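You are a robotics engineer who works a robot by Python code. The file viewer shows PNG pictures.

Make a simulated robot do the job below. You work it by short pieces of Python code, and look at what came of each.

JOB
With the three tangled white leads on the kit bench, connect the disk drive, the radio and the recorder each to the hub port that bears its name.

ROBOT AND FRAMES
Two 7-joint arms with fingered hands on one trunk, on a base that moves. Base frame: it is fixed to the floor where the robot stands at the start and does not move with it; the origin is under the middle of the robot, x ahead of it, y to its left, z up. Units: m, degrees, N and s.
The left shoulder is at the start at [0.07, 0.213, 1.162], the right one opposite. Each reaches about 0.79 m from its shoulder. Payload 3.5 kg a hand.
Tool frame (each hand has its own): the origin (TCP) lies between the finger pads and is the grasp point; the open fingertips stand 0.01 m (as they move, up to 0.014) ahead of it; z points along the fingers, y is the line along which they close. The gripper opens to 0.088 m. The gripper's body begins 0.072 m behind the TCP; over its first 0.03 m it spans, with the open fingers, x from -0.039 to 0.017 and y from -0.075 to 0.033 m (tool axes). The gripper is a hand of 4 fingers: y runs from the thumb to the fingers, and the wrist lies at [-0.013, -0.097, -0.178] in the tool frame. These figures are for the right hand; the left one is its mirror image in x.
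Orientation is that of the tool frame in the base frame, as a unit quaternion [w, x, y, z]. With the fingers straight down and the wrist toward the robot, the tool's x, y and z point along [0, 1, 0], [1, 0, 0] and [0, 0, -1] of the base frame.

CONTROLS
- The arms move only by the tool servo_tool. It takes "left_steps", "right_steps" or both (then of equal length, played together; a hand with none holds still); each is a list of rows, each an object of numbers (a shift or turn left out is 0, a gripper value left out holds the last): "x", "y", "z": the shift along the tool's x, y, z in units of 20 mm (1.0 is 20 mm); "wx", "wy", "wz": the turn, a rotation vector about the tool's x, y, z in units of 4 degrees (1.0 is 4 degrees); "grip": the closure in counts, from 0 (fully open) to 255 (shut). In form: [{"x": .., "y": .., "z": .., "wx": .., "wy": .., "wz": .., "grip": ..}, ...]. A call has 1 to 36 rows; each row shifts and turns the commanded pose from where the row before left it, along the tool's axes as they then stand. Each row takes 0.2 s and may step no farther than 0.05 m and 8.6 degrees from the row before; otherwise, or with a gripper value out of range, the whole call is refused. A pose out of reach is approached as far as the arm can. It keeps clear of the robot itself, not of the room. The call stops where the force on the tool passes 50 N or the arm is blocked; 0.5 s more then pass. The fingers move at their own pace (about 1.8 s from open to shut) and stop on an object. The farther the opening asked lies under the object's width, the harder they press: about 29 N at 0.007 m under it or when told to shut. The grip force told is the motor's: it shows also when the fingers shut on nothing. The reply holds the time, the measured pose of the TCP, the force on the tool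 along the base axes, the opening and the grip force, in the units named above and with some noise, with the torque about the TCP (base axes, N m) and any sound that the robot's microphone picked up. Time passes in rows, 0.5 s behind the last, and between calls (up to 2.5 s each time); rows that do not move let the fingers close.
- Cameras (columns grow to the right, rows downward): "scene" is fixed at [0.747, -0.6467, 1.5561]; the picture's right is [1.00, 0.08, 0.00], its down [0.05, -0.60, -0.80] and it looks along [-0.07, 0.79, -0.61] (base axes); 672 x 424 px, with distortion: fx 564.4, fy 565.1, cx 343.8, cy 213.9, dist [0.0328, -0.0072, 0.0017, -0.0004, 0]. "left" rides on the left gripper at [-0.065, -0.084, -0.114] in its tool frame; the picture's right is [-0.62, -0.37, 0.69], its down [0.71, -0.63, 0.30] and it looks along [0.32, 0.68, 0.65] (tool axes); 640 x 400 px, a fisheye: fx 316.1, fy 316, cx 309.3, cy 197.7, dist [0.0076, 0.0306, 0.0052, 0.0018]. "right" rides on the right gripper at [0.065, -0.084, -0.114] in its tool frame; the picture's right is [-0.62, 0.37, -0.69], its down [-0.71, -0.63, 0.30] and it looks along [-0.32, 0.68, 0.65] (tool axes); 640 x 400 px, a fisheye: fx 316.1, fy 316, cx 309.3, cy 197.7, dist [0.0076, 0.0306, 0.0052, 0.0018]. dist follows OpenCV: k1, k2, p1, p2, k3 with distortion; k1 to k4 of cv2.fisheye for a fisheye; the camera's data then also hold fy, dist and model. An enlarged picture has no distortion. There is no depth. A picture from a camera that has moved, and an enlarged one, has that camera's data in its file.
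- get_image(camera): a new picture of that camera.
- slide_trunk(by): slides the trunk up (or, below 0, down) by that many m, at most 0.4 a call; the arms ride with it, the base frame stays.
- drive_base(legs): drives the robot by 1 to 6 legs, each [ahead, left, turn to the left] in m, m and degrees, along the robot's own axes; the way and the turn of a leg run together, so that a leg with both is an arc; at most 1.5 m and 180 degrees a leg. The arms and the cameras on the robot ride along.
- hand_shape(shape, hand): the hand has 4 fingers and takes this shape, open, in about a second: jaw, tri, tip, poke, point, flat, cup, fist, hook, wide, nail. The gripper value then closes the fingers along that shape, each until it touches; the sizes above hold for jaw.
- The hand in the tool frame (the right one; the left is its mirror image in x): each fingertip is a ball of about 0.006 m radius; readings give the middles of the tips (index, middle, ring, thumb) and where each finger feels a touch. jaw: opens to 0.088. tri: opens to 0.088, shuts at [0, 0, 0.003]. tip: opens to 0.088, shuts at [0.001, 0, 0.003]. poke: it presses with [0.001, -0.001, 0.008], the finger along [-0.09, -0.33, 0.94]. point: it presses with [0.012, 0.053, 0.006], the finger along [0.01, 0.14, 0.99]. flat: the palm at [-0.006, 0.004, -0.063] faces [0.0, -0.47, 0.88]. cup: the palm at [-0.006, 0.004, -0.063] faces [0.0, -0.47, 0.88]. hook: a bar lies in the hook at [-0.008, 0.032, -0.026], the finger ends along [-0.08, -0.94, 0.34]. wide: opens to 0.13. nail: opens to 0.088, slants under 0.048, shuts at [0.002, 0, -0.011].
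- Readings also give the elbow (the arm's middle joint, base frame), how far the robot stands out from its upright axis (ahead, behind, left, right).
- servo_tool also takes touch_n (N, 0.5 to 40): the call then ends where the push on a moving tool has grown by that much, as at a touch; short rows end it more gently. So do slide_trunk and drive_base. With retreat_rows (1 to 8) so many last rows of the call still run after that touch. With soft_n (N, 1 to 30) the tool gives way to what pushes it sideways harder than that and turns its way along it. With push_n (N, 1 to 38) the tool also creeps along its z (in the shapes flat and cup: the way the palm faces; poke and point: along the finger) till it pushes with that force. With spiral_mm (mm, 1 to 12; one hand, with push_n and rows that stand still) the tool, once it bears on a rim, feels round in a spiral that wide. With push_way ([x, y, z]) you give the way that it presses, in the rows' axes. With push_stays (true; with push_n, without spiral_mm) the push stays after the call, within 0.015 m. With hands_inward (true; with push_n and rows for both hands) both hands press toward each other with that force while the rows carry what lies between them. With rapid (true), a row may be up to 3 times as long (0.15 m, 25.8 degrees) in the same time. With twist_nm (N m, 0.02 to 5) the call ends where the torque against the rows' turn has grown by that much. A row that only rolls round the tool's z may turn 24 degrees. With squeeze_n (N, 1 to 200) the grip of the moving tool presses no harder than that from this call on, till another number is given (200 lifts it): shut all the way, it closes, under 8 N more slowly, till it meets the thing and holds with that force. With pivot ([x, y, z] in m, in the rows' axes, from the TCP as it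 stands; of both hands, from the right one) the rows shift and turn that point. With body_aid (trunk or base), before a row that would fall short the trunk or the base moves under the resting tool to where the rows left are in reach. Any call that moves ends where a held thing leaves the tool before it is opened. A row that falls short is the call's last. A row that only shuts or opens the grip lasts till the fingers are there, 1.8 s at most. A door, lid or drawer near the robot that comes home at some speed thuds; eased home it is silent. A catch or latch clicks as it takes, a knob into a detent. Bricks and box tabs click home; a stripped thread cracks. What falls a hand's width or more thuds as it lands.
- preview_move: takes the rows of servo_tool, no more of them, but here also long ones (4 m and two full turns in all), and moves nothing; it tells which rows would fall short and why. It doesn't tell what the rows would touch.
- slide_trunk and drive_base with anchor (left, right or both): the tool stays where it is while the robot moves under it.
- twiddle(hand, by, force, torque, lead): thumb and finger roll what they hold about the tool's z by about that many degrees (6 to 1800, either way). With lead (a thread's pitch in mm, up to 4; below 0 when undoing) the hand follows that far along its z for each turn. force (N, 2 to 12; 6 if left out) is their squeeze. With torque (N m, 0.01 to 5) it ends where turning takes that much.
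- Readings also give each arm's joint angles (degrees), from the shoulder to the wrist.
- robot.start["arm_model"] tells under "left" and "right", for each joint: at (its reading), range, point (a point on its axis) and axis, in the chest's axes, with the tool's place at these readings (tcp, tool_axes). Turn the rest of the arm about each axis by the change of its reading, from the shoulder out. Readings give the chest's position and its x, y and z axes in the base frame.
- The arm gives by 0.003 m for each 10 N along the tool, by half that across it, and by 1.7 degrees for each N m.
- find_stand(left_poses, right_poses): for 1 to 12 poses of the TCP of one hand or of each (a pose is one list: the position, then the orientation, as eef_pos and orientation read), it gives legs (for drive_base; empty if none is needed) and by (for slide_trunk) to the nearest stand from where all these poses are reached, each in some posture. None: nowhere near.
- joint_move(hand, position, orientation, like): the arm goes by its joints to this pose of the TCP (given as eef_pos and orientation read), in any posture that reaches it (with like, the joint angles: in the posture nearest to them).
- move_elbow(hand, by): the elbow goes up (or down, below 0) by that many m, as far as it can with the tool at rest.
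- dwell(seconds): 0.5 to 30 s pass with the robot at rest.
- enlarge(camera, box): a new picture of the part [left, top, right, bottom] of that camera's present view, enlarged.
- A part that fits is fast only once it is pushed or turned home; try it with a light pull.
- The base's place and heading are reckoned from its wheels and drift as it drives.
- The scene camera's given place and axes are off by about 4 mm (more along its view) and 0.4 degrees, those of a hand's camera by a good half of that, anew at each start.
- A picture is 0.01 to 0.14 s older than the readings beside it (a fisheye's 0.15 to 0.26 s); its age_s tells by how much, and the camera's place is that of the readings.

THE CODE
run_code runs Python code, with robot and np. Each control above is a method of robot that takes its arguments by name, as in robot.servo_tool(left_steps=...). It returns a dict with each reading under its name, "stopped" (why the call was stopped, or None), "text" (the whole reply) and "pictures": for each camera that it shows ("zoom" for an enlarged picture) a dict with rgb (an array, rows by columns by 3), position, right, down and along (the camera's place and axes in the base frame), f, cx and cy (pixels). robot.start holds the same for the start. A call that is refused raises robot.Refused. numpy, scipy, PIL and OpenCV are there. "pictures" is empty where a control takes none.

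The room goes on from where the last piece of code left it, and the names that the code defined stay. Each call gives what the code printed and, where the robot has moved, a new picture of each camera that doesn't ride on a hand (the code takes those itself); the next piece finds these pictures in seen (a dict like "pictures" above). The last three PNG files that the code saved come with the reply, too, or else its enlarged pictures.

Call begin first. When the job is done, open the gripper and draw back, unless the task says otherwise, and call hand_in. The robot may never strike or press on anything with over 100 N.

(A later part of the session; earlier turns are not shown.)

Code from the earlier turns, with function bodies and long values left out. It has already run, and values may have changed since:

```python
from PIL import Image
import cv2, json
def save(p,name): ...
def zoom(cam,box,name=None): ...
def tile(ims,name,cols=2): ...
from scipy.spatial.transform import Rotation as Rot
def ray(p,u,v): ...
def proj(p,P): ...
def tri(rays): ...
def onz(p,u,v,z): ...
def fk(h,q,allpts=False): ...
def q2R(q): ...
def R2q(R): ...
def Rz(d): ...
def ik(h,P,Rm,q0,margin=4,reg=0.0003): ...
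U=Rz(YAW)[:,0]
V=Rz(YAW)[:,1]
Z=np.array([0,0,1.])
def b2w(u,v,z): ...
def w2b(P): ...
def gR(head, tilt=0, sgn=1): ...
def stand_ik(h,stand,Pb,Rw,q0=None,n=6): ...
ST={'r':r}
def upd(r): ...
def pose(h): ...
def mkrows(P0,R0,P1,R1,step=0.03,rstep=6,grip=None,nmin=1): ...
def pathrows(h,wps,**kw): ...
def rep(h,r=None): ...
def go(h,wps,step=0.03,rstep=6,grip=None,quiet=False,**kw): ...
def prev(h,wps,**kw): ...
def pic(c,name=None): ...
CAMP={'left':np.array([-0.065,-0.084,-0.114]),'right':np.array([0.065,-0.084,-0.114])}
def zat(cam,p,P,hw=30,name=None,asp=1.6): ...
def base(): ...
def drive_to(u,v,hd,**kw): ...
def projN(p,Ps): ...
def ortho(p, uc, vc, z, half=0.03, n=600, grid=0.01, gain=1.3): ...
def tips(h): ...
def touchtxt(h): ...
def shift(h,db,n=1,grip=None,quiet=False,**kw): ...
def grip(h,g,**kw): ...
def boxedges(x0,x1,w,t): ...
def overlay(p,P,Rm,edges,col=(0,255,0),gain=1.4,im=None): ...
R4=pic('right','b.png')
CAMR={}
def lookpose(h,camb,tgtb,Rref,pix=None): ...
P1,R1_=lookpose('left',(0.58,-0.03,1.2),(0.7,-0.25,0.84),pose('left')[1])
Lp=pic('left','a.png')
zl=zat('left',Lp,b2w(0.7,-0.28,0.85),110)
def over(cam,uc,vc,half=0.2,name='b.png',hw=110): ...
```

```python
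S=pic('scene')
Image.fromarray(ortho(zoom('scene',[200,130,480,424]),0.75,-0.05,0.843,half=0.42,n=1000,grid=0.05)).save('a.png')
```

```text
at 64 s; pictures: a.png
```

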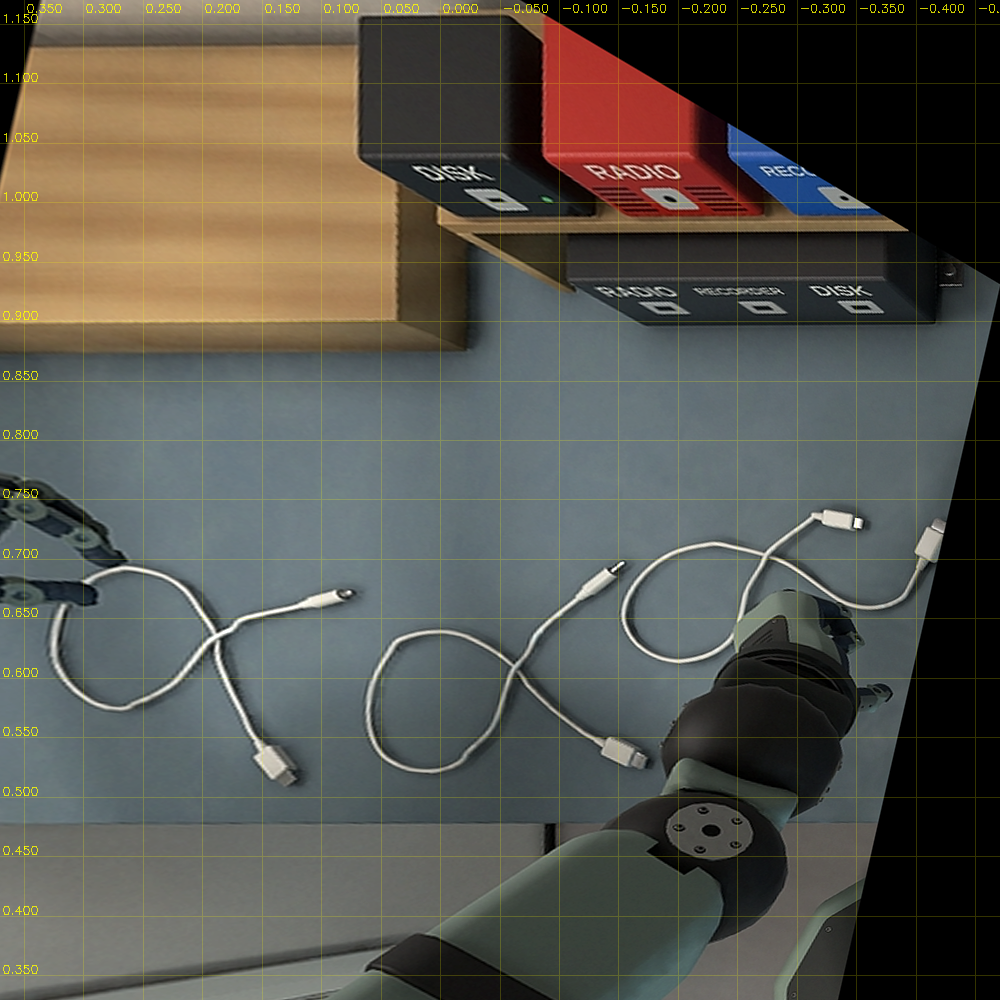

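```python
for stand in [(0.16,0.0,-70,1.10),(0.16,0.0,-55,1.10),(0.16,0.1,-80,1.10)]:
    print(stand)
    for nm,Pb,Rw in [('hdisk',(0.89,-0.37,0.875),gR(0,5)),('hradio',(0.89,-0.207,0.875),gR(0,5)),('rec',(0.925,-0.411,0.953),gR(0,0)),('disk',(0.925,-0.165,0.953),gR(0,0)),
      ('Cusb',(0.72,-0.41,0.85),gR(-27,0)),('Busb',(0.58,-0.22,0.85),gR(-45,0)),('Busb0',(0.54,-0.15,0.85),gR(-115,0)),('Ausb',(0.76,-0.02,0.85),gR(-40,0)),('Ausb2',(0.6,0.06,0.85),gR(-40,0))]:
        q,e=stand_ik('left',stand,Pb,Rw,n=3); print('  ',nm,np.round(q),round(e,3))
```

```text
(0.16, 0.0, -70, 1.1)
   hdisk [103.  49.  31.  33.  12. -48. -82.] 0.0
   hradio [ 143.   79.   21.   62.   44.  -33. -118.] 0.0
   rec [ 99.  42.  27.  11.   0. -56. -65.] 0.233
   disk [ 141.   67.    8.   39.   40.  -63. -114.] 0.0
   Cusb [ 112.   52.   38.   65.   22.  -40. -100.] 0.0
   Busb [ 141.   95.   40.  121.   62.  -19. -123.] 0.0
   Busb0 [ 149.   39.   -9.  124.   21.  -50. -168.] 0.0
   Ausb [ 166.   57.  -74.   86.  -45.  -58. -107.] 0.0
   Ausb2 [ 166.   44.  -99.  125.  -43.  -44. -141.] 0.0
(0.16, 0.0, -55, 1.1)
   hdisk [ 89.  24.  32.  11.   0. -51. -68.] 0.127
   hradio [114.  53.  33.  55.  20. -41. -97.] 0.0
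   rec [ 95.  23.  31.  11.   0. -44. -63.] 0.426
   disk [113.  48.  25.  30.  16. -69. -91.] 0.0
   Cusb [100.  23.  35.  43.   4. -52. -84.] 0.0
   Busb [ 122.   61.   43.  112.   34.  -25. -114.] 0.0
   Busb0 [ 135.   22.    8.  113.   10.  -56. -160.] 0.0
   Ausb [ 157.   72.   -3.   82.   50.  -55. -156.] 0.0
   Ausb2 [ 166.   39.  -66.  127.  -24.  -41. -135.] 0.0
(0.16, 0.1, -80, 1.1)
   hdisk [ 89.  48.  32.  11.   0. -51. -67.] 0.103
   hradio [ 144.   77.   13.   54.   37.  -36. -109.] 0.0
   rec [ 98.  47.  27.  11.   0. -44. -62.] 0.403
   disk [142.  69.  -2.  34.  24. -65. -97.] 0.0
   Cusb [104.  48.  35.  44.  13. -50. -91.] 0.0
   Busb [ 140.   92.   39.  111.   58.  -19. -120.] 0.0
   Busb0 [ 147.   49.   -1.  112.   33.  -54. -167.] 0.0
   Ausb [166.  58. -78.  85. -52. -52. -96.] 0.0
   Ausb2 [ 166.   43.  -99.  128.  -47.  -38. -131.] 0.0
at 64 s; pictures: none, as the robot has not moved
```

```python
go('left',[(b2w(0.62,0.2,1.05),gR(-107,0,-1)@np.eye(3))]) if False else None
Rg=gR(-117,0,-1)
wp=[(b2w(0.55,-0.25,0.92),Rg),(b2w(0.545,-0.18,0.89),Rg)]
prev('right',wp+[(b2w(0.54,-0.15,0.85),Rg),(b2w(0.58,-0.22,0.86),gR(-15,0,-1))])
go('right',wp,grip=160)
def close_ortho(h,uc,vc,z=0.849,half=0.03,hw=55):
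    p=pic(h); zz=zat(h,p,b2w(uc,vc,z),hw); return ortho(zz,uc,vc,z,half=half),zz
o1,zz=close_ortho('right',0.54,-0.15); o2,_=close_ortho('left',0.54,-0.15,hw=30)
tile([o1,o2],'a.png')
```

```text
every row is in reach
right fingertips at the last pose, as now bent (base frame): [[0.611, -0.014, 0.856], [0.625, -0.013, 0.857], [0.641, -0.041, 0.906], [0.62, -0.059, 0.858]]
t=68.2 right b=[ 0.547  -0.1829  0.8913] F=[0.1, 0.2, -0.2] mean=None open=0.0335 gf=0.0 q=[134. -11.  33. 134.  49.  18.  63.] stop=None
   err mm [ 2.  -2.9  1.3] deg 0.19
at 68 s; pictures: scene, a.png
```

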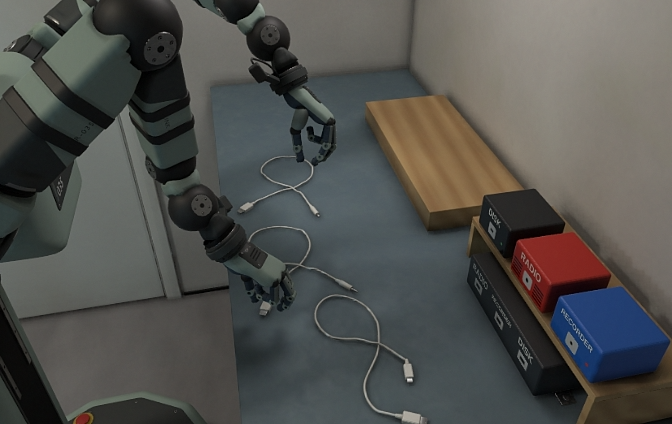

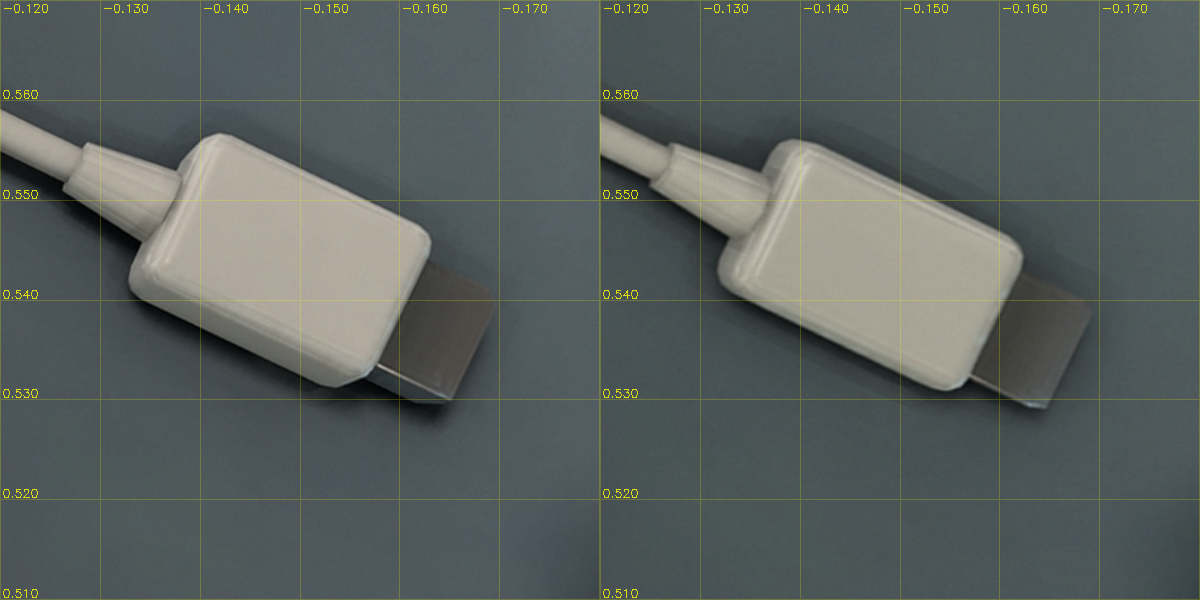

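```python
def settle(h,P,Rm,tol=0.0008,n=2):
    for i in range(n):
        P0_,R0_=pose(h)
        if np.linalg.norm(P0_-P)<tol and np.degrees(Rot.from_matrix(R0_.T@Rm).magnitude())<0.7: break
        go(h,[(P0_+(P-P0_)*0.75,Rm)],quiet=True)
def pick(h,u,v,Rg,g_open=160,sq=20,lift=0.024):
    go(h,[(b2w(u,v,0.875),Rg)],grip=g_open,quiet=True)
    go(h,[(b2w(u,v,0.859),Rg)],step=0.008,quiet=True); rep(h)
    P,_=pose(h); e=w2b(b2w(u,v,0)-P)
    shift(h,(e[0]*0.8,e[1]*0.8,-0.0065),n=4)
    shift(h,(0,0,-0.007),n=7,touch_n=1.5); print(tips(h))
    grip(h,255,squeeze_n=sq)
    shift(h,(0,0,lift),n=3); print(ST['r'][h+'_fingertips'],touchtxt(h))
def place(h,g=160,up=0.06):
    shift(h,(0,0,-0.018),n=9,touch_n=1.5)
    upd(robot.servo_tool(**{h+'_steps':[{'grip':x} for x in (215,205,195,180,g)]+[{}]})); rep(h)
    shift(h,(0,0,up),n=4)
pick('right',0.544,-0.1485,gR(-115,0,-1))
go('right',[(b2w(0.555,-0.185,0.875),gR(-65,0,-1)),(b2w(0.585,-0.205,0.862),gR(-15,0,-1))],rstep=5)
over('left',0.66,-0.13);
```

```text
t=69.8 right b=[ 0.5433 -0.1495  0.8597] F=[0.5, 0.0, -0.1] mean=None open=0.0335 gf=0.0 q=[123. -12.  39. 128.  60.  20.  65.] stop=None
t=71.0 right b=[ 0.5437 -0.1476  0.8547] F=[1.0, 0.7, 0.7] mean=None open=0.0335 gf=0.0 q=[122. -13.  39. 127.  60.  20.  65.] stop=None
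t=72.5 right b=[ 0.5459 -0.1489  0.8496] F=[-0.3, 0.9, 1.5] mean=None open=0.0338 gf=0.1 q=[121. -13.  38. 127.  60.  21.  65.] stop=stopped in row 5 (right hand): the force on the tool changed by as much as was asked; the commanded pose now lies on the row's line, as far along as the tool got
[[ 0.5684 -0.1522  0.846 ]
 [ 0.5624 -0.1647  0.8468]
 [ 0.531  -0.1645  0.8964]
 [ 0.5249 -0.1391  0.8481]]
t=74.6 right b=[ 0.5446 -0.1482  0.8494] F=[0.6, 0.8, 1.6] mean=[0.35, -0.06, 2.06] open=0.0088 gf=20.1 q=[121. -13.  38. 127.  60.  21.  65.] stop=None
[[0.01, 0.0067, 0.0033], [-0.0066, 0.01, 0.0031], [-0.0209, -0.0059, -0.052], [-0.0011, -0.0153, 0.0036]] ['right_touch: [[0.0107, 0.0044, 0.0028], [-0.0077, 0.0075, 0.003], -, [-0.0001, -0.0118, 0.0034]]']
t=75.7 right b=[ 0.5443 -0.1479  0.8747] F=[-0.2, -0.1, 0.2] mean=None open=0.0089 gf=19.6 q=[126. -11.  41. 129.  60.  18.  64.] stop=None
[[0.0063, 0.0102, 0.0034], [-0.0066, 0.01, 0.0031], [-0.0209, -0.0039, -0.0553], [0.0012, -0.0138, 0.0017]] ['right_touch: [[0.0055, 0.0067, 0.004], [-0.0069, 0.0054, 0.0028], -, [0.0008, -0.0099, 0.0019]]']
t=81.0 right b=[ 0.5847 -0.2038  0.8595] F=[0.1, -0.6, 0.6] mean=None open=0.0096 gf=20.0 q=[122.  36.  19. 111.  -2. -14. -94.] stop=None
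   err mm [-0.3  1.2 -2.5] deg 0.61
at 81 s; pictures: scene, b.png
```

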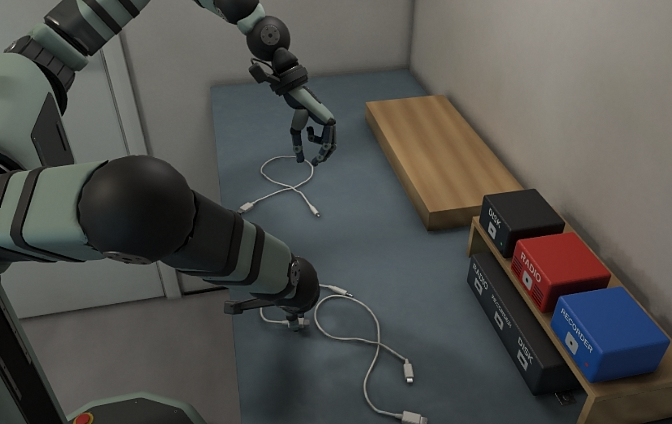

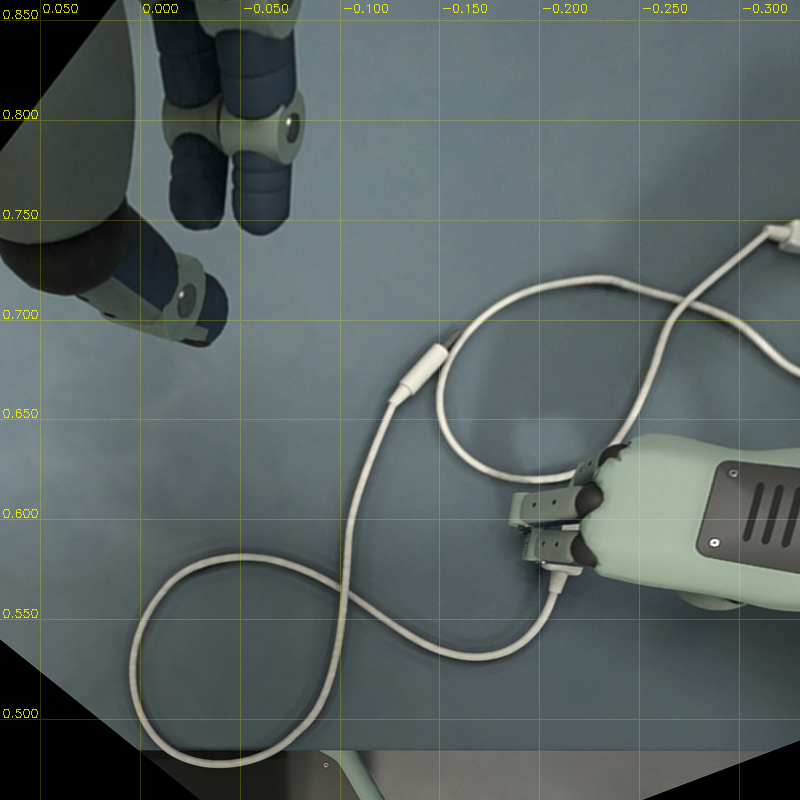

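```python
go('right',[(b2w(0.592,-0.21,0.864),gR(-50,0,-1))],rstep=5)
place('right')
go('right',[(b2w(0.52,-0.36,0.98),gR(-90,0,-1))])
over('left',0.66,-0.13);
```

```text
t=82.9 right b=[ 0.5924 -0.2112  0.8659] F=[-0.1, 0.2, 0.0] mean=None open=0.0085 gf=19.8 q=[125.  39.  21. 122.   6.  15. -66.] stop=None
   err mm [ 0.4 -1.2  1.9] deg 0.43
t=85.3 right b=[ 0.5936 -0.2108  0.8502] F=[-0.7, 1.0, 0.2] mean=None open=0.0085 gf=20.1 q=[122.  38.  21. 121.   4.  16. -67.] stop=stopped in row 9 (right hand): the force on the tool changed by as much as was asked; the commanded pose now lies on the row's line, as far along as the tool got
t=87.3 right b=[ 0.5934 -0.2108  0.8501] F=[-0.6, -0.1, 0.2] mean=[-0.22, 0.14, 0.31] open=0.034 gf=0.0 q=[122.  38.  21. 121.   4.  16. -67.] stop=None
t=88.6 right b=[ 0.5923 -0.2106  0.9108] F=[0.0, 0.2, 0.3] mean=None open=0.0338 gf=0.0 q=[134.  39.  21. 125.  10.  10. -61.] stop=None
t=90.8 right b=[ 0.5186 -0.3611  0.9804] F=[0.3, 0.2, 0.4] mean=None open=0.0338 gf=0.0 q=[171.  84.  24. 144.  73.  16. -34.] stop=None
   err mm [-1.4 -1.1  0.4] deg 0.3
at 91 s; pictures: scene, b.png
```

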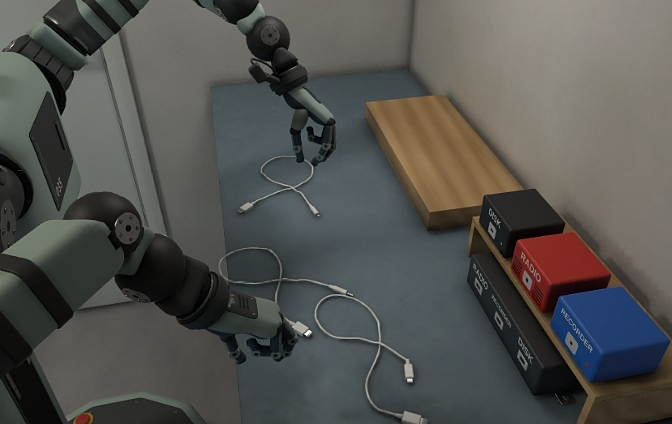

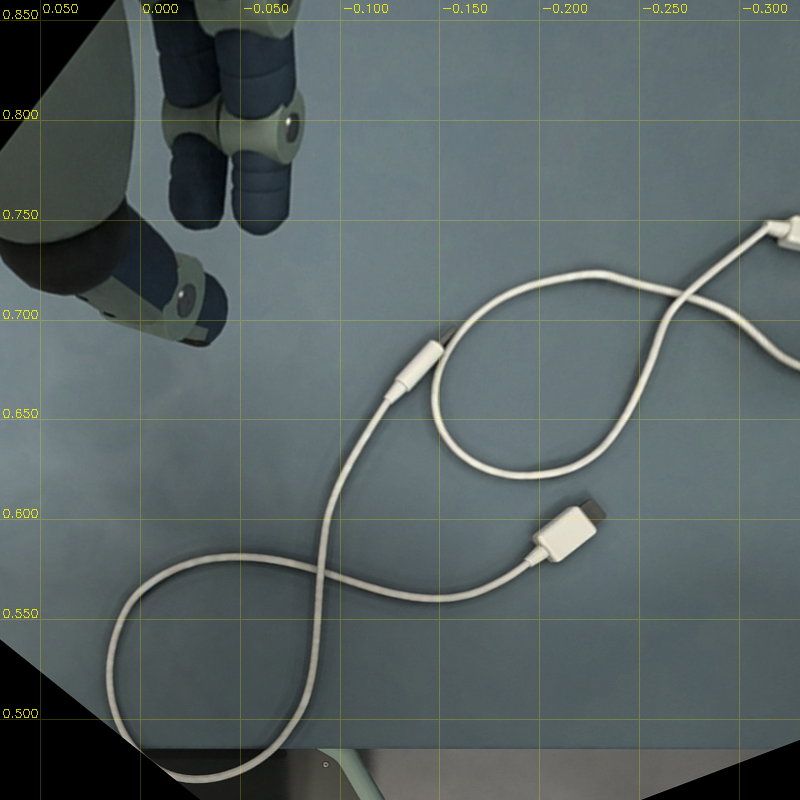

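```python
Rg=gR(-140,0,-1)
wp=[(b2w(0.57,0.12,0.98),Rg),(b2w(0.545,0.105,0.895),Rg)]
prev('left',wp+[(b2w(0.53,0.143,0.85),Rg),(b2w(0.6,0.05,0.88),gR(-80,0,-1)),(b2w(0.76,-0.02,0.86),gR(-35,0,-1))])
go('left',wp,grip=160)
o1,zz=close_ortho('left',0.533,0.143)
p=pic('left','b.png')
tile([o1],'a.png',1)
```

```text
every row is in reach
left fingertips at the last pose, as now bent (base frame): [[0.742, 0.218, 0.859], [0.727, 0.223, 0.858], [0.71, 0.209, 0.907], [0.728, 0.196, 0.86]]
t=94.1 left b=[0.5451 0.103  0.8965] F=[-0.2, -0.4, 1.2] mean=None open=0.033 gf=0.2 q=[120.  55.  43. 131.  27.  12. -76.] stop=None
   err mm [ 0.1 -2.   1.5] deg 0.18
at 94 s; pictures: scene, b.png, a.png
```

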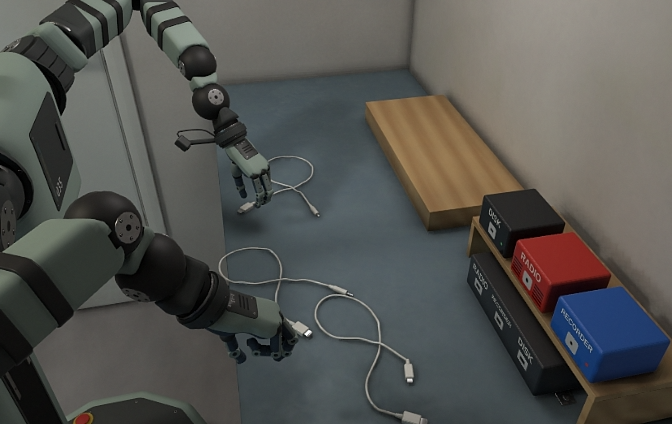

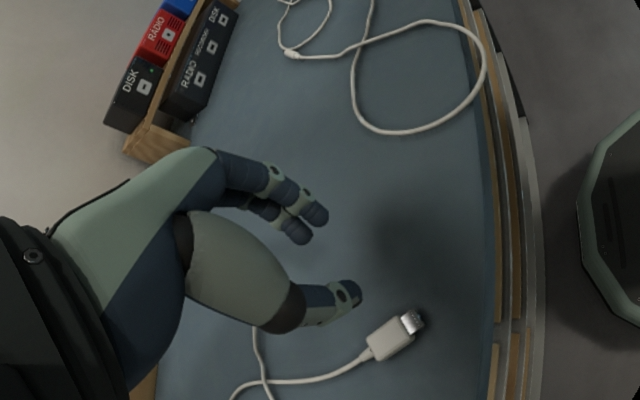

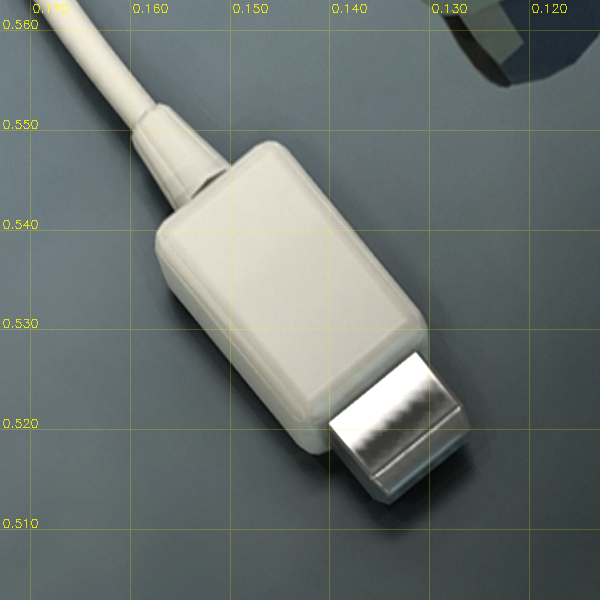

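```python
pick('left',0.535,0.1438,gR(-140.7,0,-1))
L5=pic('left'); z1=zat('left',L5,pose('left')[0],50,'a.png')
go('left',[(b2w(0.56,0.07,0.875),gR(-90,0,-1)),(b2w(0.63,0.01,0.875),gR(-55,0,-1)),(b2w(0.72,-0.02,0.868),gR(-35,0,-1))],rstep=5,step=0.02)
Image.fromarray(ortho(zoom('scene',[200,130,480,424]),0.70,0.05,0.843,half=0.3,n=900,grid=0.05)).save('b.png')
```

```text
t=95.7 left b=[0.536  0.1433 0.8602] F=[0.4, -0.3, 0.2] mean=None open=0.033 gf=0.1 q=[116.  64.  39. 128.  24.  10. -90.] stop=None
t=96.7 left b=[0.5352 0.1434 0.8533] F=[0.1, 0.6, -0.2] mean=None open=0.033 gf=0.1 q=[114.  64.  38. 128.  22.  11. -90.] stop=None
t=98.6 left b=[0.535  0.1428 0.8489] F=[0.5, -0.6, 0.5] mean=None open=0.0333 gf=0.1 q=[114.  63.  38. 128.  22.  11. -91.] stop=stopped in row 7 (left hand): the force on the tool changed by as much as was asked; the commanded pose now lies on the row's line, as far along as the tool got
[[0.5436 0.1208 0.8458]
 [0.5545 0.1306 0.8454]
 [0.5473 0.16   0.8942]
 [0.5207 0.161  0.8475]]
t=100.5 left b=[0.535  0.1428 0.849 ] F=[-1.0, -0.3, 0.7] mean=[-0.37, 0.27, 1.39] open=0.0109 gf=19.7 q=[114.  63.  38. 128.  22.  11. -91.] stop=None
[[-0.0069, 0.0106, 0.0036], [0.0078, 0.0108, 0.0029], [0.0213, -0.0058, -0.0513], [0.0003, -0.0131, 0.0022]] ['left_touch: [[-0.0079, 0.0088, 0.0035], [0.0081, 0.0078, 0.003], -, [-0.0005, -0.0086, 0.002]]']
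t=101.6 left b=[0.5365 0.1433 0.8738] F=[0.6, -0.4, -0.1] mean=None open=0.0103 gf=20.0 q=[119.  64.  39. 130.  26.   9. -88.] stop=None
[[-0.0099, 0.0108, 0.003], [0.0077, 0.011, 0.0023], [0.0218, -0.0032, -0.0547], [0.0003, -0.0131, 0.0022]] ['left_touch: [[-0.0084, 0.0075, 0.0026], [0.0063, 0.008, 0.0025], -, [-0.0002, -0.009, 0.0016]]']
t=107.2 left b=[ 0.7184 -0.0188  0.8684] F=[0.2, 0.6, -0.1] mean=None open=0.01 gf=20.1 q=[ 95. -23.  49.  38.  83.  -3.  26.] stop=None
   err mm [-1.6  1.2  0.4] deg 0.42
at 107 s; pictures: scene, a.png, b.png
```

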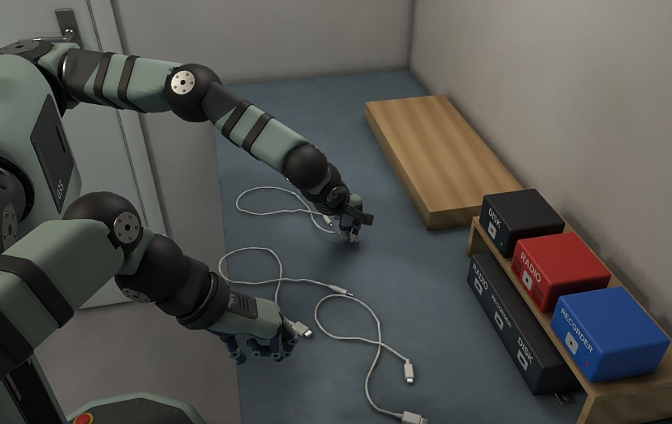

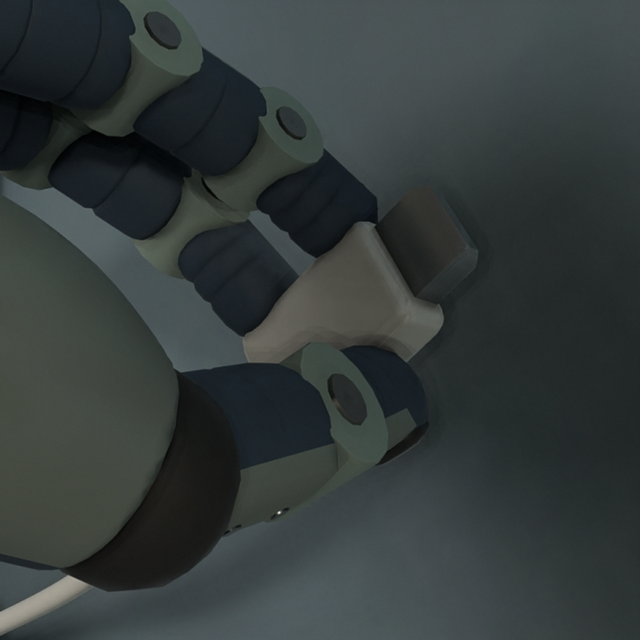

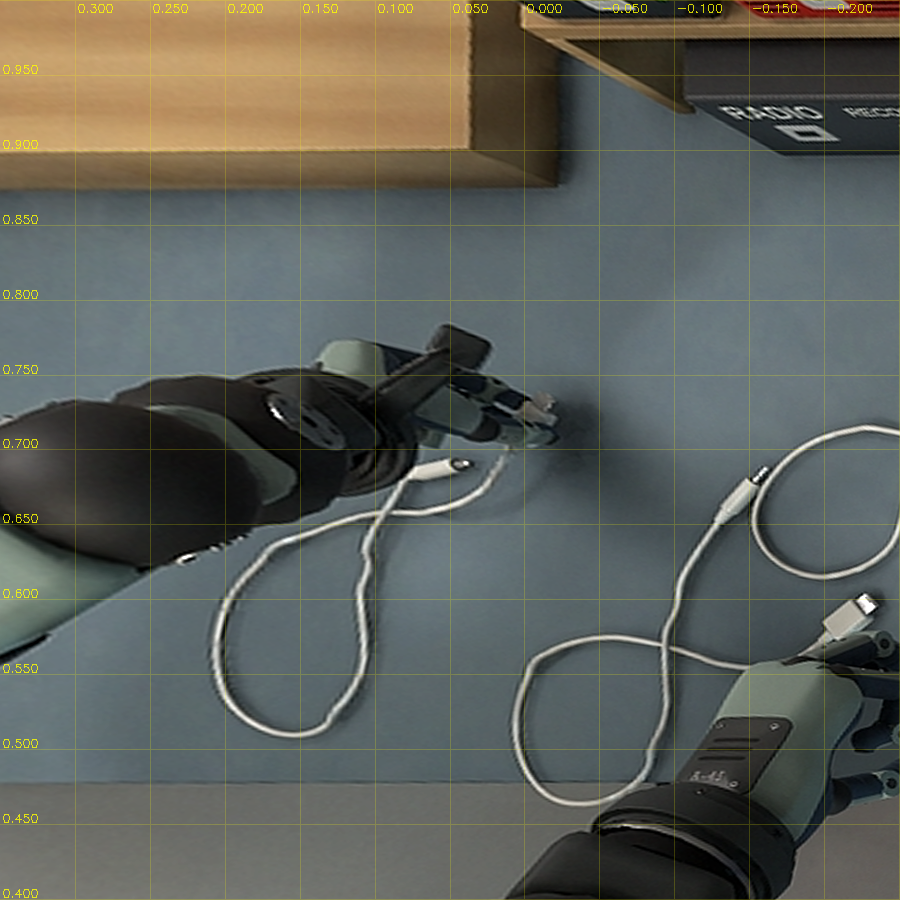

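```python
go('left',[(b2w(0.725,-0.035,0.864),gR(-45,0,-1))],rstep=5,step=0.02)
place('left',up=0.08)
go('left',[(b2w(0.62,0.12,1.06),gR(-100,0,-1))])
go('right',[(b2w(0.56,-0.28,1.06),gR(-90,0,-1))])
Image.fromarray(ortho(zoom('scene',[200,130,480,424]),0.70,-0.1,0.843,half=0.36,n=900,grid=0.05)).save('b.png')
pic('right','a.png');print(ST['r']['stands out'])
```

```text
t=108.7 left b=[ 0.725  -0.0349  0.863 ] F=[0.6, -0.4, 0.0] mean=None open=0.01 gf=19.4 q=[ 93. -21.  56.  40.  80.   7.  18.] stop=None
   err mm [-0.   0.1 -1. ] deg 0.24
t=110.9 left b=[ 0.7246 -0.036   0.8498] F=[-0.2, 0.8, 0.5] mean=None open=0.01 gf=19.8 q=[ 91. -22.  55.  38.  79.   7.  18.] stop=stopped in row 9 (left hand): the force on the tool changed by as much as was asked; the commanded pose now lies on the row's line, as far along as the tool got
t=113.0 left b=[ 0.7247 -0.0359  0.8497] F=[-0.3, 0.4, -1.0] mean=[-0.08, 0.19, 0.26] open=0.0324 gf=0.0 q=[ 91. -22.  55.  38.  79.   7.  18.] stop=None
t=114.4 left b=[ 0.7267 -0.0367  0.9301] F=[-0.7, -0.7, 0.1] mean=None open=0.0322 gf=0.1 q=[104. -20.  55.  47.  82.  -2.  20.] stop=None
t=117.0 left b=[0.6153 0.12   1.0616] F=[0.0, -1.0, -1.0] mean=None open=0.0322 gf=0.0 q=[145.  40.  50. 124.  53.   2. -20.] stop=None
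   err mm [-4.7  0.   1.6] deg 0.33
t=119.0 right b=[ 0.5565 -0.2816  1.0621] F=[-0.3, 0.0, -0.3] mean=None open=0.0338 gf=0.0 q=[156.  54.  47. 139.  65.   3. -11.] stop=None
   err mm [-3.5 -1.6  2.1] deg 0.36
[0.532, 0.265, 0.46, 0.511]
at 119 s; pictures: scene, b.png, a.png
```

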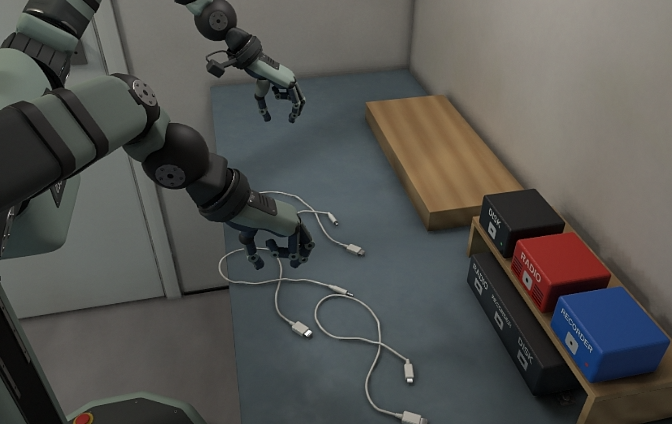

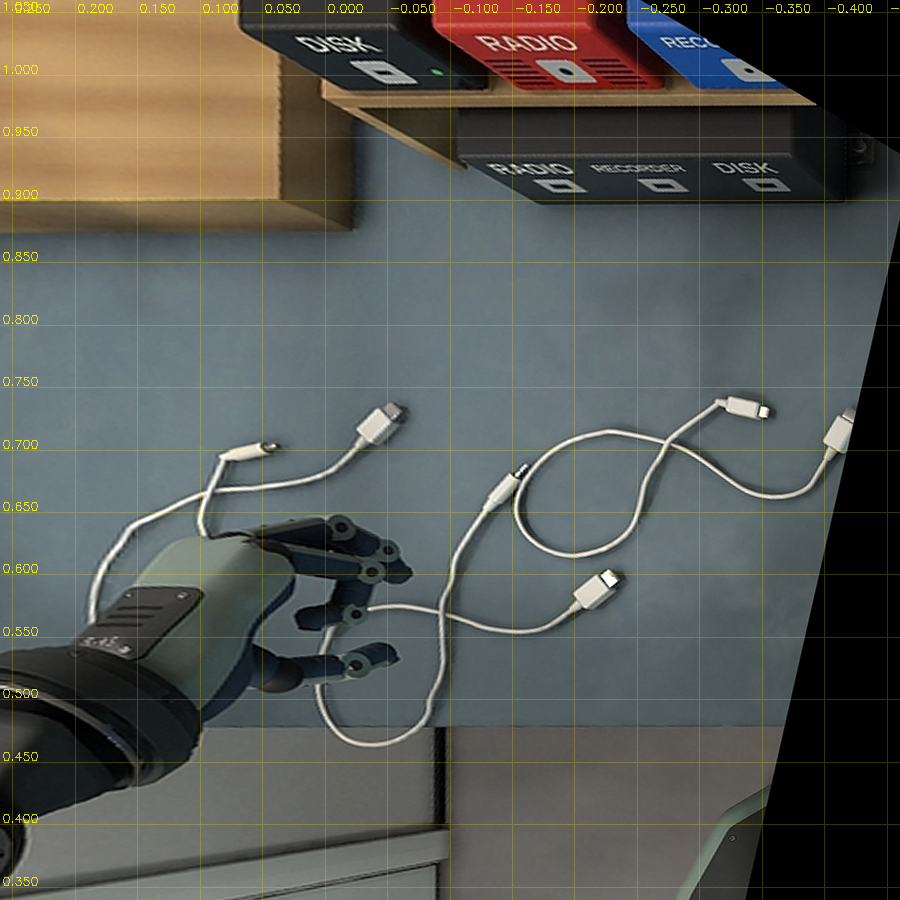

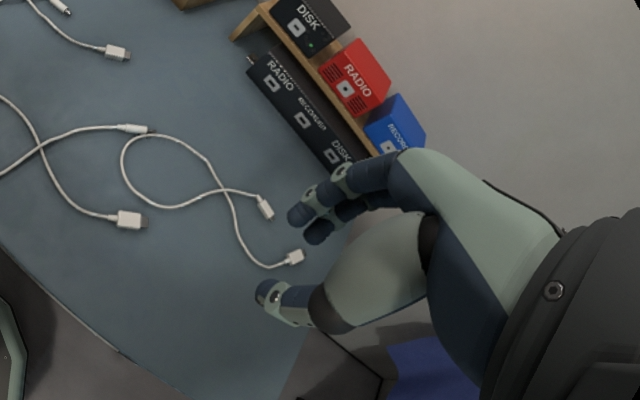

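```python
ims=[]
go('right',[(b2w(0.50,-0.50,1.08),gR(-170,0,-1))])
ims.append(pic('right')['rgb'])
prev('right',[(b2w(0.25,-0.58,1.08),gR(-230,0,-1))])
tile(ims,'a.png',1)
```

```text
t=122.1 right b=[ 0.5218 -0.4362  1.0717] F=[-0.5, -0.7, 0.0] mean=None open=0.0338 gf=0.0 q=[169.  48.  25. 133.  84.  -2.  26.] stop=None
   err mm [21.8 63.8 -8.3] deg 23.18
right hand would fall short: row 1, 2, 3 (row 1: joint 1, 5 at its end (1 is at the shoulder); short by 0.1 m and 27.0 degrees; another posture of the arm reaches the last pose; with body_aid the robot looks for a place from which the rows are in reach)
right fingertips at the last pose, as now bent (base frame): [[0.405, -0.499, 1.076], [0.392, -0.491, 1.076], [0.396, -0.46, 1.126], [0.423, -0.457, 1.077]]
at 122 s; pictures: scene, a.png
```

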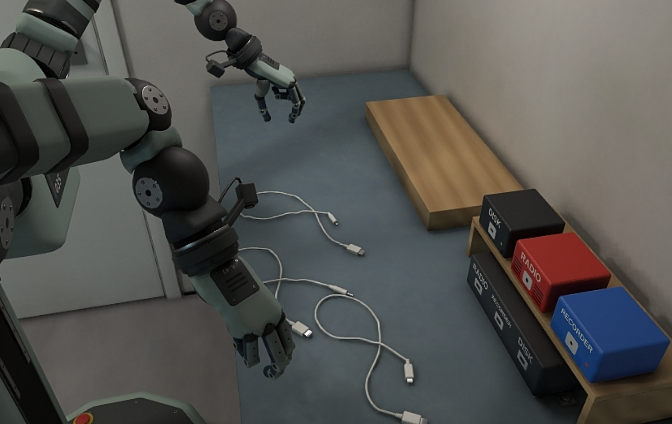

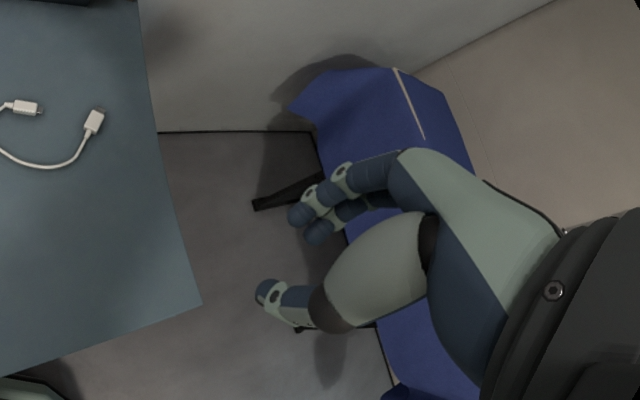

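```python
p=pic('right')
for uv in [(253,207),(298,331),(200,303),(290,108),(385,395)]: print(uv,w2b(onz(p,*uv,0)),w2b(onz(p,*uv,0.7)))
go('right',[(b2w(0.58,-0.30,1.06),gR(-100,0,-1))])
go('right',[(b2w(0.58,-0.30,1.06),gR(-100,0,-1))])
drive_to(0.15,-0.04,-35)
a=pic('right')
P,Rm=pose('right')
go('right',[(P+b2w(-0.03,-0.03,0.03),Rz(-30)@Rm@Rot.from_euler('x',-25,degrees=True).as_matrix())])
b=pic('right'); tile([a['rgb'],b['rgb']],'a.png')
```

```text
(253, 207) [ 0.7204 -1.2813  0.    ] [ 0.6082 -0.7191  0.7   ]
(298, 331) [ 0.0738 -1.3007  0.    ] [ 0.3437 -0.727   0.7   ]
(200, 303) [ 0.3855 -0.8659  0.    ] [ 0.4712 -0.5492  0.7   ]
(290, 108) [ 1.2952 -1.7926  0.    ] [ 0.8433 -0.9282  0.7   ]
(385, 395) [-0.6578 -1.7889  0.    ] [ 0.0445 -0.9267  0.7   ]
t=124.3 right b=[ 0.5807 -0.2978  1.0612] F=[0.3, 0.2, 0.6] mean=None open=0.0338 gf=0.1 q=[158.  46.  39. 134.  63.   3.  -4.] stop=None
   err mm [0.7 2.2 1.2] deg 0.3
t=124.9 right b=[ 0.5787 -0.3001  1.0595] F=[-0.2, -0.5, -0.3] mean=None open=0.0338 gf=0.0 q=[158.  47.  39. 134.  62.   4.  -5.] stop=None
   err mm [-1.3 -0.1 -0.5] deg 0.55
base [  0.1498  -0.0381 -35.1   ] None [0.532, 0.265, 0.46, 0.492]
t=129.2 right b=[ 0.3423 -0.5241  1.0839] F=[0.5, 0.0, -0.7] mean=None open=0.0338 gf=0.0 q=[155.  30.  43. 144.  83.  15.  41.] stop=None
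   err mm [ 8.5  5.2 -6.5] deg 8.33
at 129 s; pictures: scene, a.png
```

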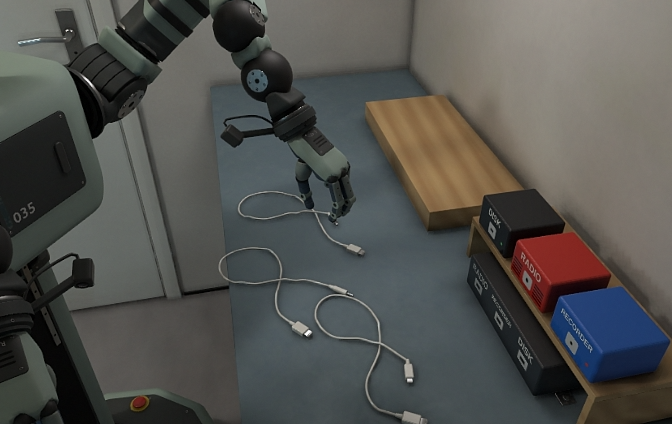

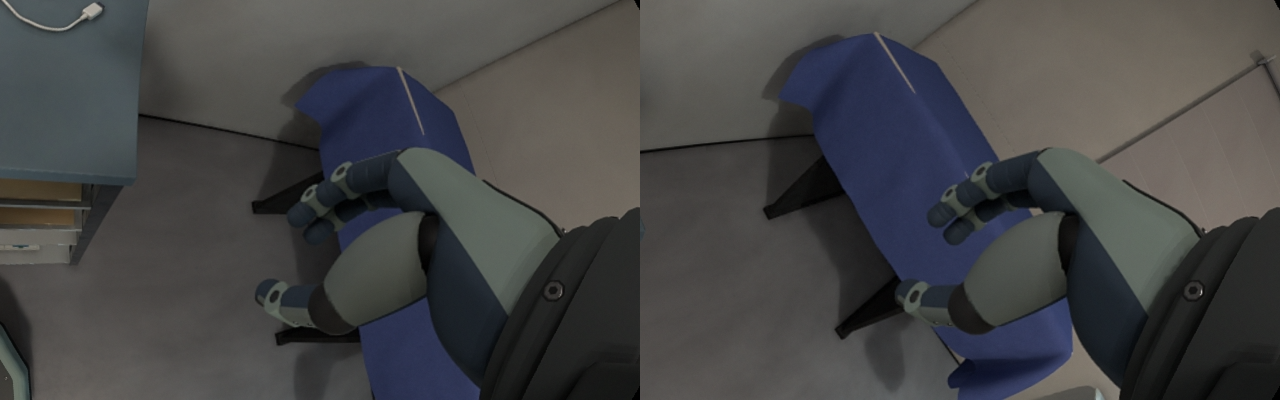

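```python
go('right',[(b2w(0.46,-0.42,1.05),gR(-110,0,-1))])
print(ST['r']['stands out'])
drive_to(0.16,-0.03,-70)
rep('left');rep('right'); print(ST['r']['chest position'])
a=pic('right'); b=pic('left'); tile([a['rgb'],b['rgb']],'a.png')
```

```text
t=131.8 right b=[ 0.4599 -0.418   1.0501] F=[-0.7, 0.0, -0.1] mean=None open=0.0338 gf=0.1 q=[145.  35.  48. 125.  48.   3. -19.] stop=None
   err mm [-0.1  2.   0.1] deg 0.47
[0.532, 0.265, 0.461, 0.438]
base [  0.1607  -0.0345 -70.1   ] None [0.532, 0.265, 0.461, 0.438]
t=134.4 left b=[ 0.4843 -0.4217  1.0608] F=[0.3, 0.2, -0.1] mean=None open=0.0322 gf=0.1 q=[145.  40.  50. 124.  53.   2. -20.] stop=None
t=134.4 right b=[ 0.199  -0.5196  1.0504] F=[0.2, -0.6, 0.0] mean=None open=0.0338 gf=0.1 q=[145.  35.  48. 125.  47.   3. -20.] stop=None
[0.167, 0.0176, 1.1652]
at 134 s; pictures: scene, a.png
```

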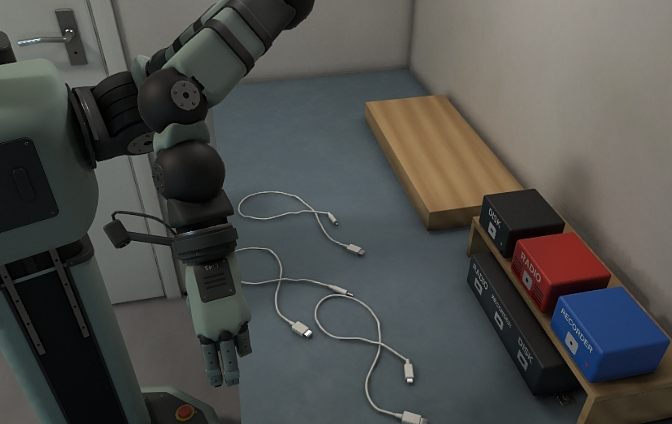

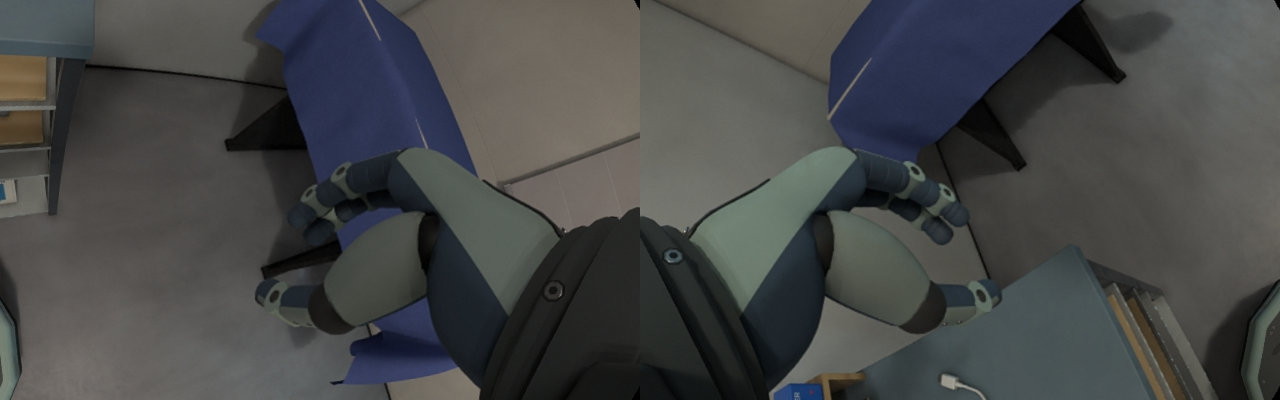

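```python
upd(robot.slide_trunk(by=-0.06)); print(ST['r']['chest position'])
PORT={'hradio':[0.9023,-0.2067,0.872],'hrec':[0.902,-0.288,0.872],'hdisk':[0.9023,-0.3695,0.872],'disk':[0.935,-0.1647,0.951],'radio':[0.935,-0.289,0.951],'rec':[0.935,-0.411,0.951]}
def face(p,u,vc,zc,half=0.025,n=400):
    s=np.linspace(half,-half,n); zz,vv=np.meshgrid(zc+s,vc+s,indexing='ij')
    Ps=u*U+vv[...,None]*V+zz[...,None]*Z
    m=projN(p,Ps).astype(np.float32)
    return cv2.remap(np.ascontiguousarray(p['rgb']),m[...,0],m[...,1],cv2.INTER_CUBIC),s
VIEWS=[]
def survey(cam,keys,hw=32):
    p=pic(cam); out=[]
    for k in keys:
        uv=proj(p,b2w(*PORT[k]))
        if not(10<uv[0]<630 and 10<uv[1]<390): print(k,'out',uv); continue
        z=zat(cam,p,b2w(*PORT[k]),hw,asp=1.0 if cam!='scene' else 1.6); VIEWS.append((cam,k,z,pose(cam) if cam!='scene' else None))
        out.append(face(z,*PORT[k],n=200)[0])
    return p,out
Pl,Rl=lookpose('left',(0.62,-0.25,1.0),(0.92,-0.29,0.91),gR(40,0),pix=(420,120)); print(w2b(Pl),Rl)
prev('left',[(b2w(0.66,-0.32,1.0),gR(20,0)),(Pl,Rl)])
```

```text
[0.1648, 0.0183, 1.1064]
[ 0.7645 -0.1944  0.9823] [[-0.123   0.8567  0.5009]
 [ 0.9037 -0.1118  0.4132]
 [ 0.41    0.5035 -0.7605]]
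every row is in reach
left fingertips at the last pose, as now bent (base frame): [[0.808, 0.036, 0.987], [0.806, 0.049, 0.993], [0.756, 0.044, 1.022], [0.768, 0.047, 0.968]]
at 136 s; pictures: scene
```

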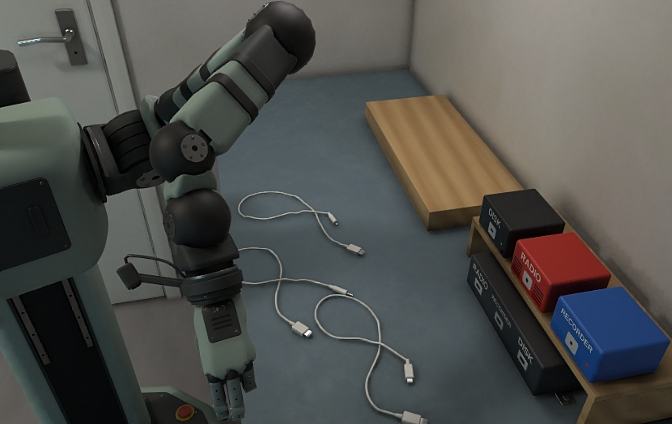

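```python
rowsim=[]
def sv(wps):
    go('left',wps,grip=230); upd(robot.dwell(seconds=0.5))
    p,o=survey('left',list(PORT)); 
    while len(o)<6: o.append(np.zeros((200,200,3),np.uint8))
    rowsim.extend(o); return p
ps=[]
ps.append(sv([(b2w(0.66,-0.32,1.0),gR(20,0)),(Pl,Rl)]))
ps.append(sv([(b2w(0.80,-0.16,1.0),gR(20,20))]))
ps.append(sv([(b2w(0.80,-0.36,0.93),gR(60,20))]))
tile(rowsim,'a.png',6); tile([p['rgb'] for p in ps],'b.png')
```

```text
t=142.1 left b=[ 0.7628 -0.1949  0.9833] F=[0.0, 0.2, -1.2] mean=None open=0.0105 gf=0.1 q=[132. -18. -34. 139.  32.  31.  51.] stop=None
   err mm [-1.7 -0.5  1. ] deg 0.21
rec out [404.8275   0.4581]
t=145.5 left b=[ 0.7991 -0.1592  0.9998] F=[0.1, -0.3, 0.6] mean=None open=0.0105 gf=0.0 q=[158.  14. -72. 119. -44.  -3. -56.] stop=None
   err mm [-0.9  0.8 -0.2] deg 0.14
t=148.9 left b=[ 0.7991 -0.3601  0.9308] F=[-0.8, 1.1, 0.1] mean=None open=0.0105 gf=0.0 q=[127.  -6. -40.  93.  -4. -13.  21.] stop=None
   err mm [-0.9 -0.1  0.8] deg 0.37
at 149 s; pictures: scene, a.png, b.png
```

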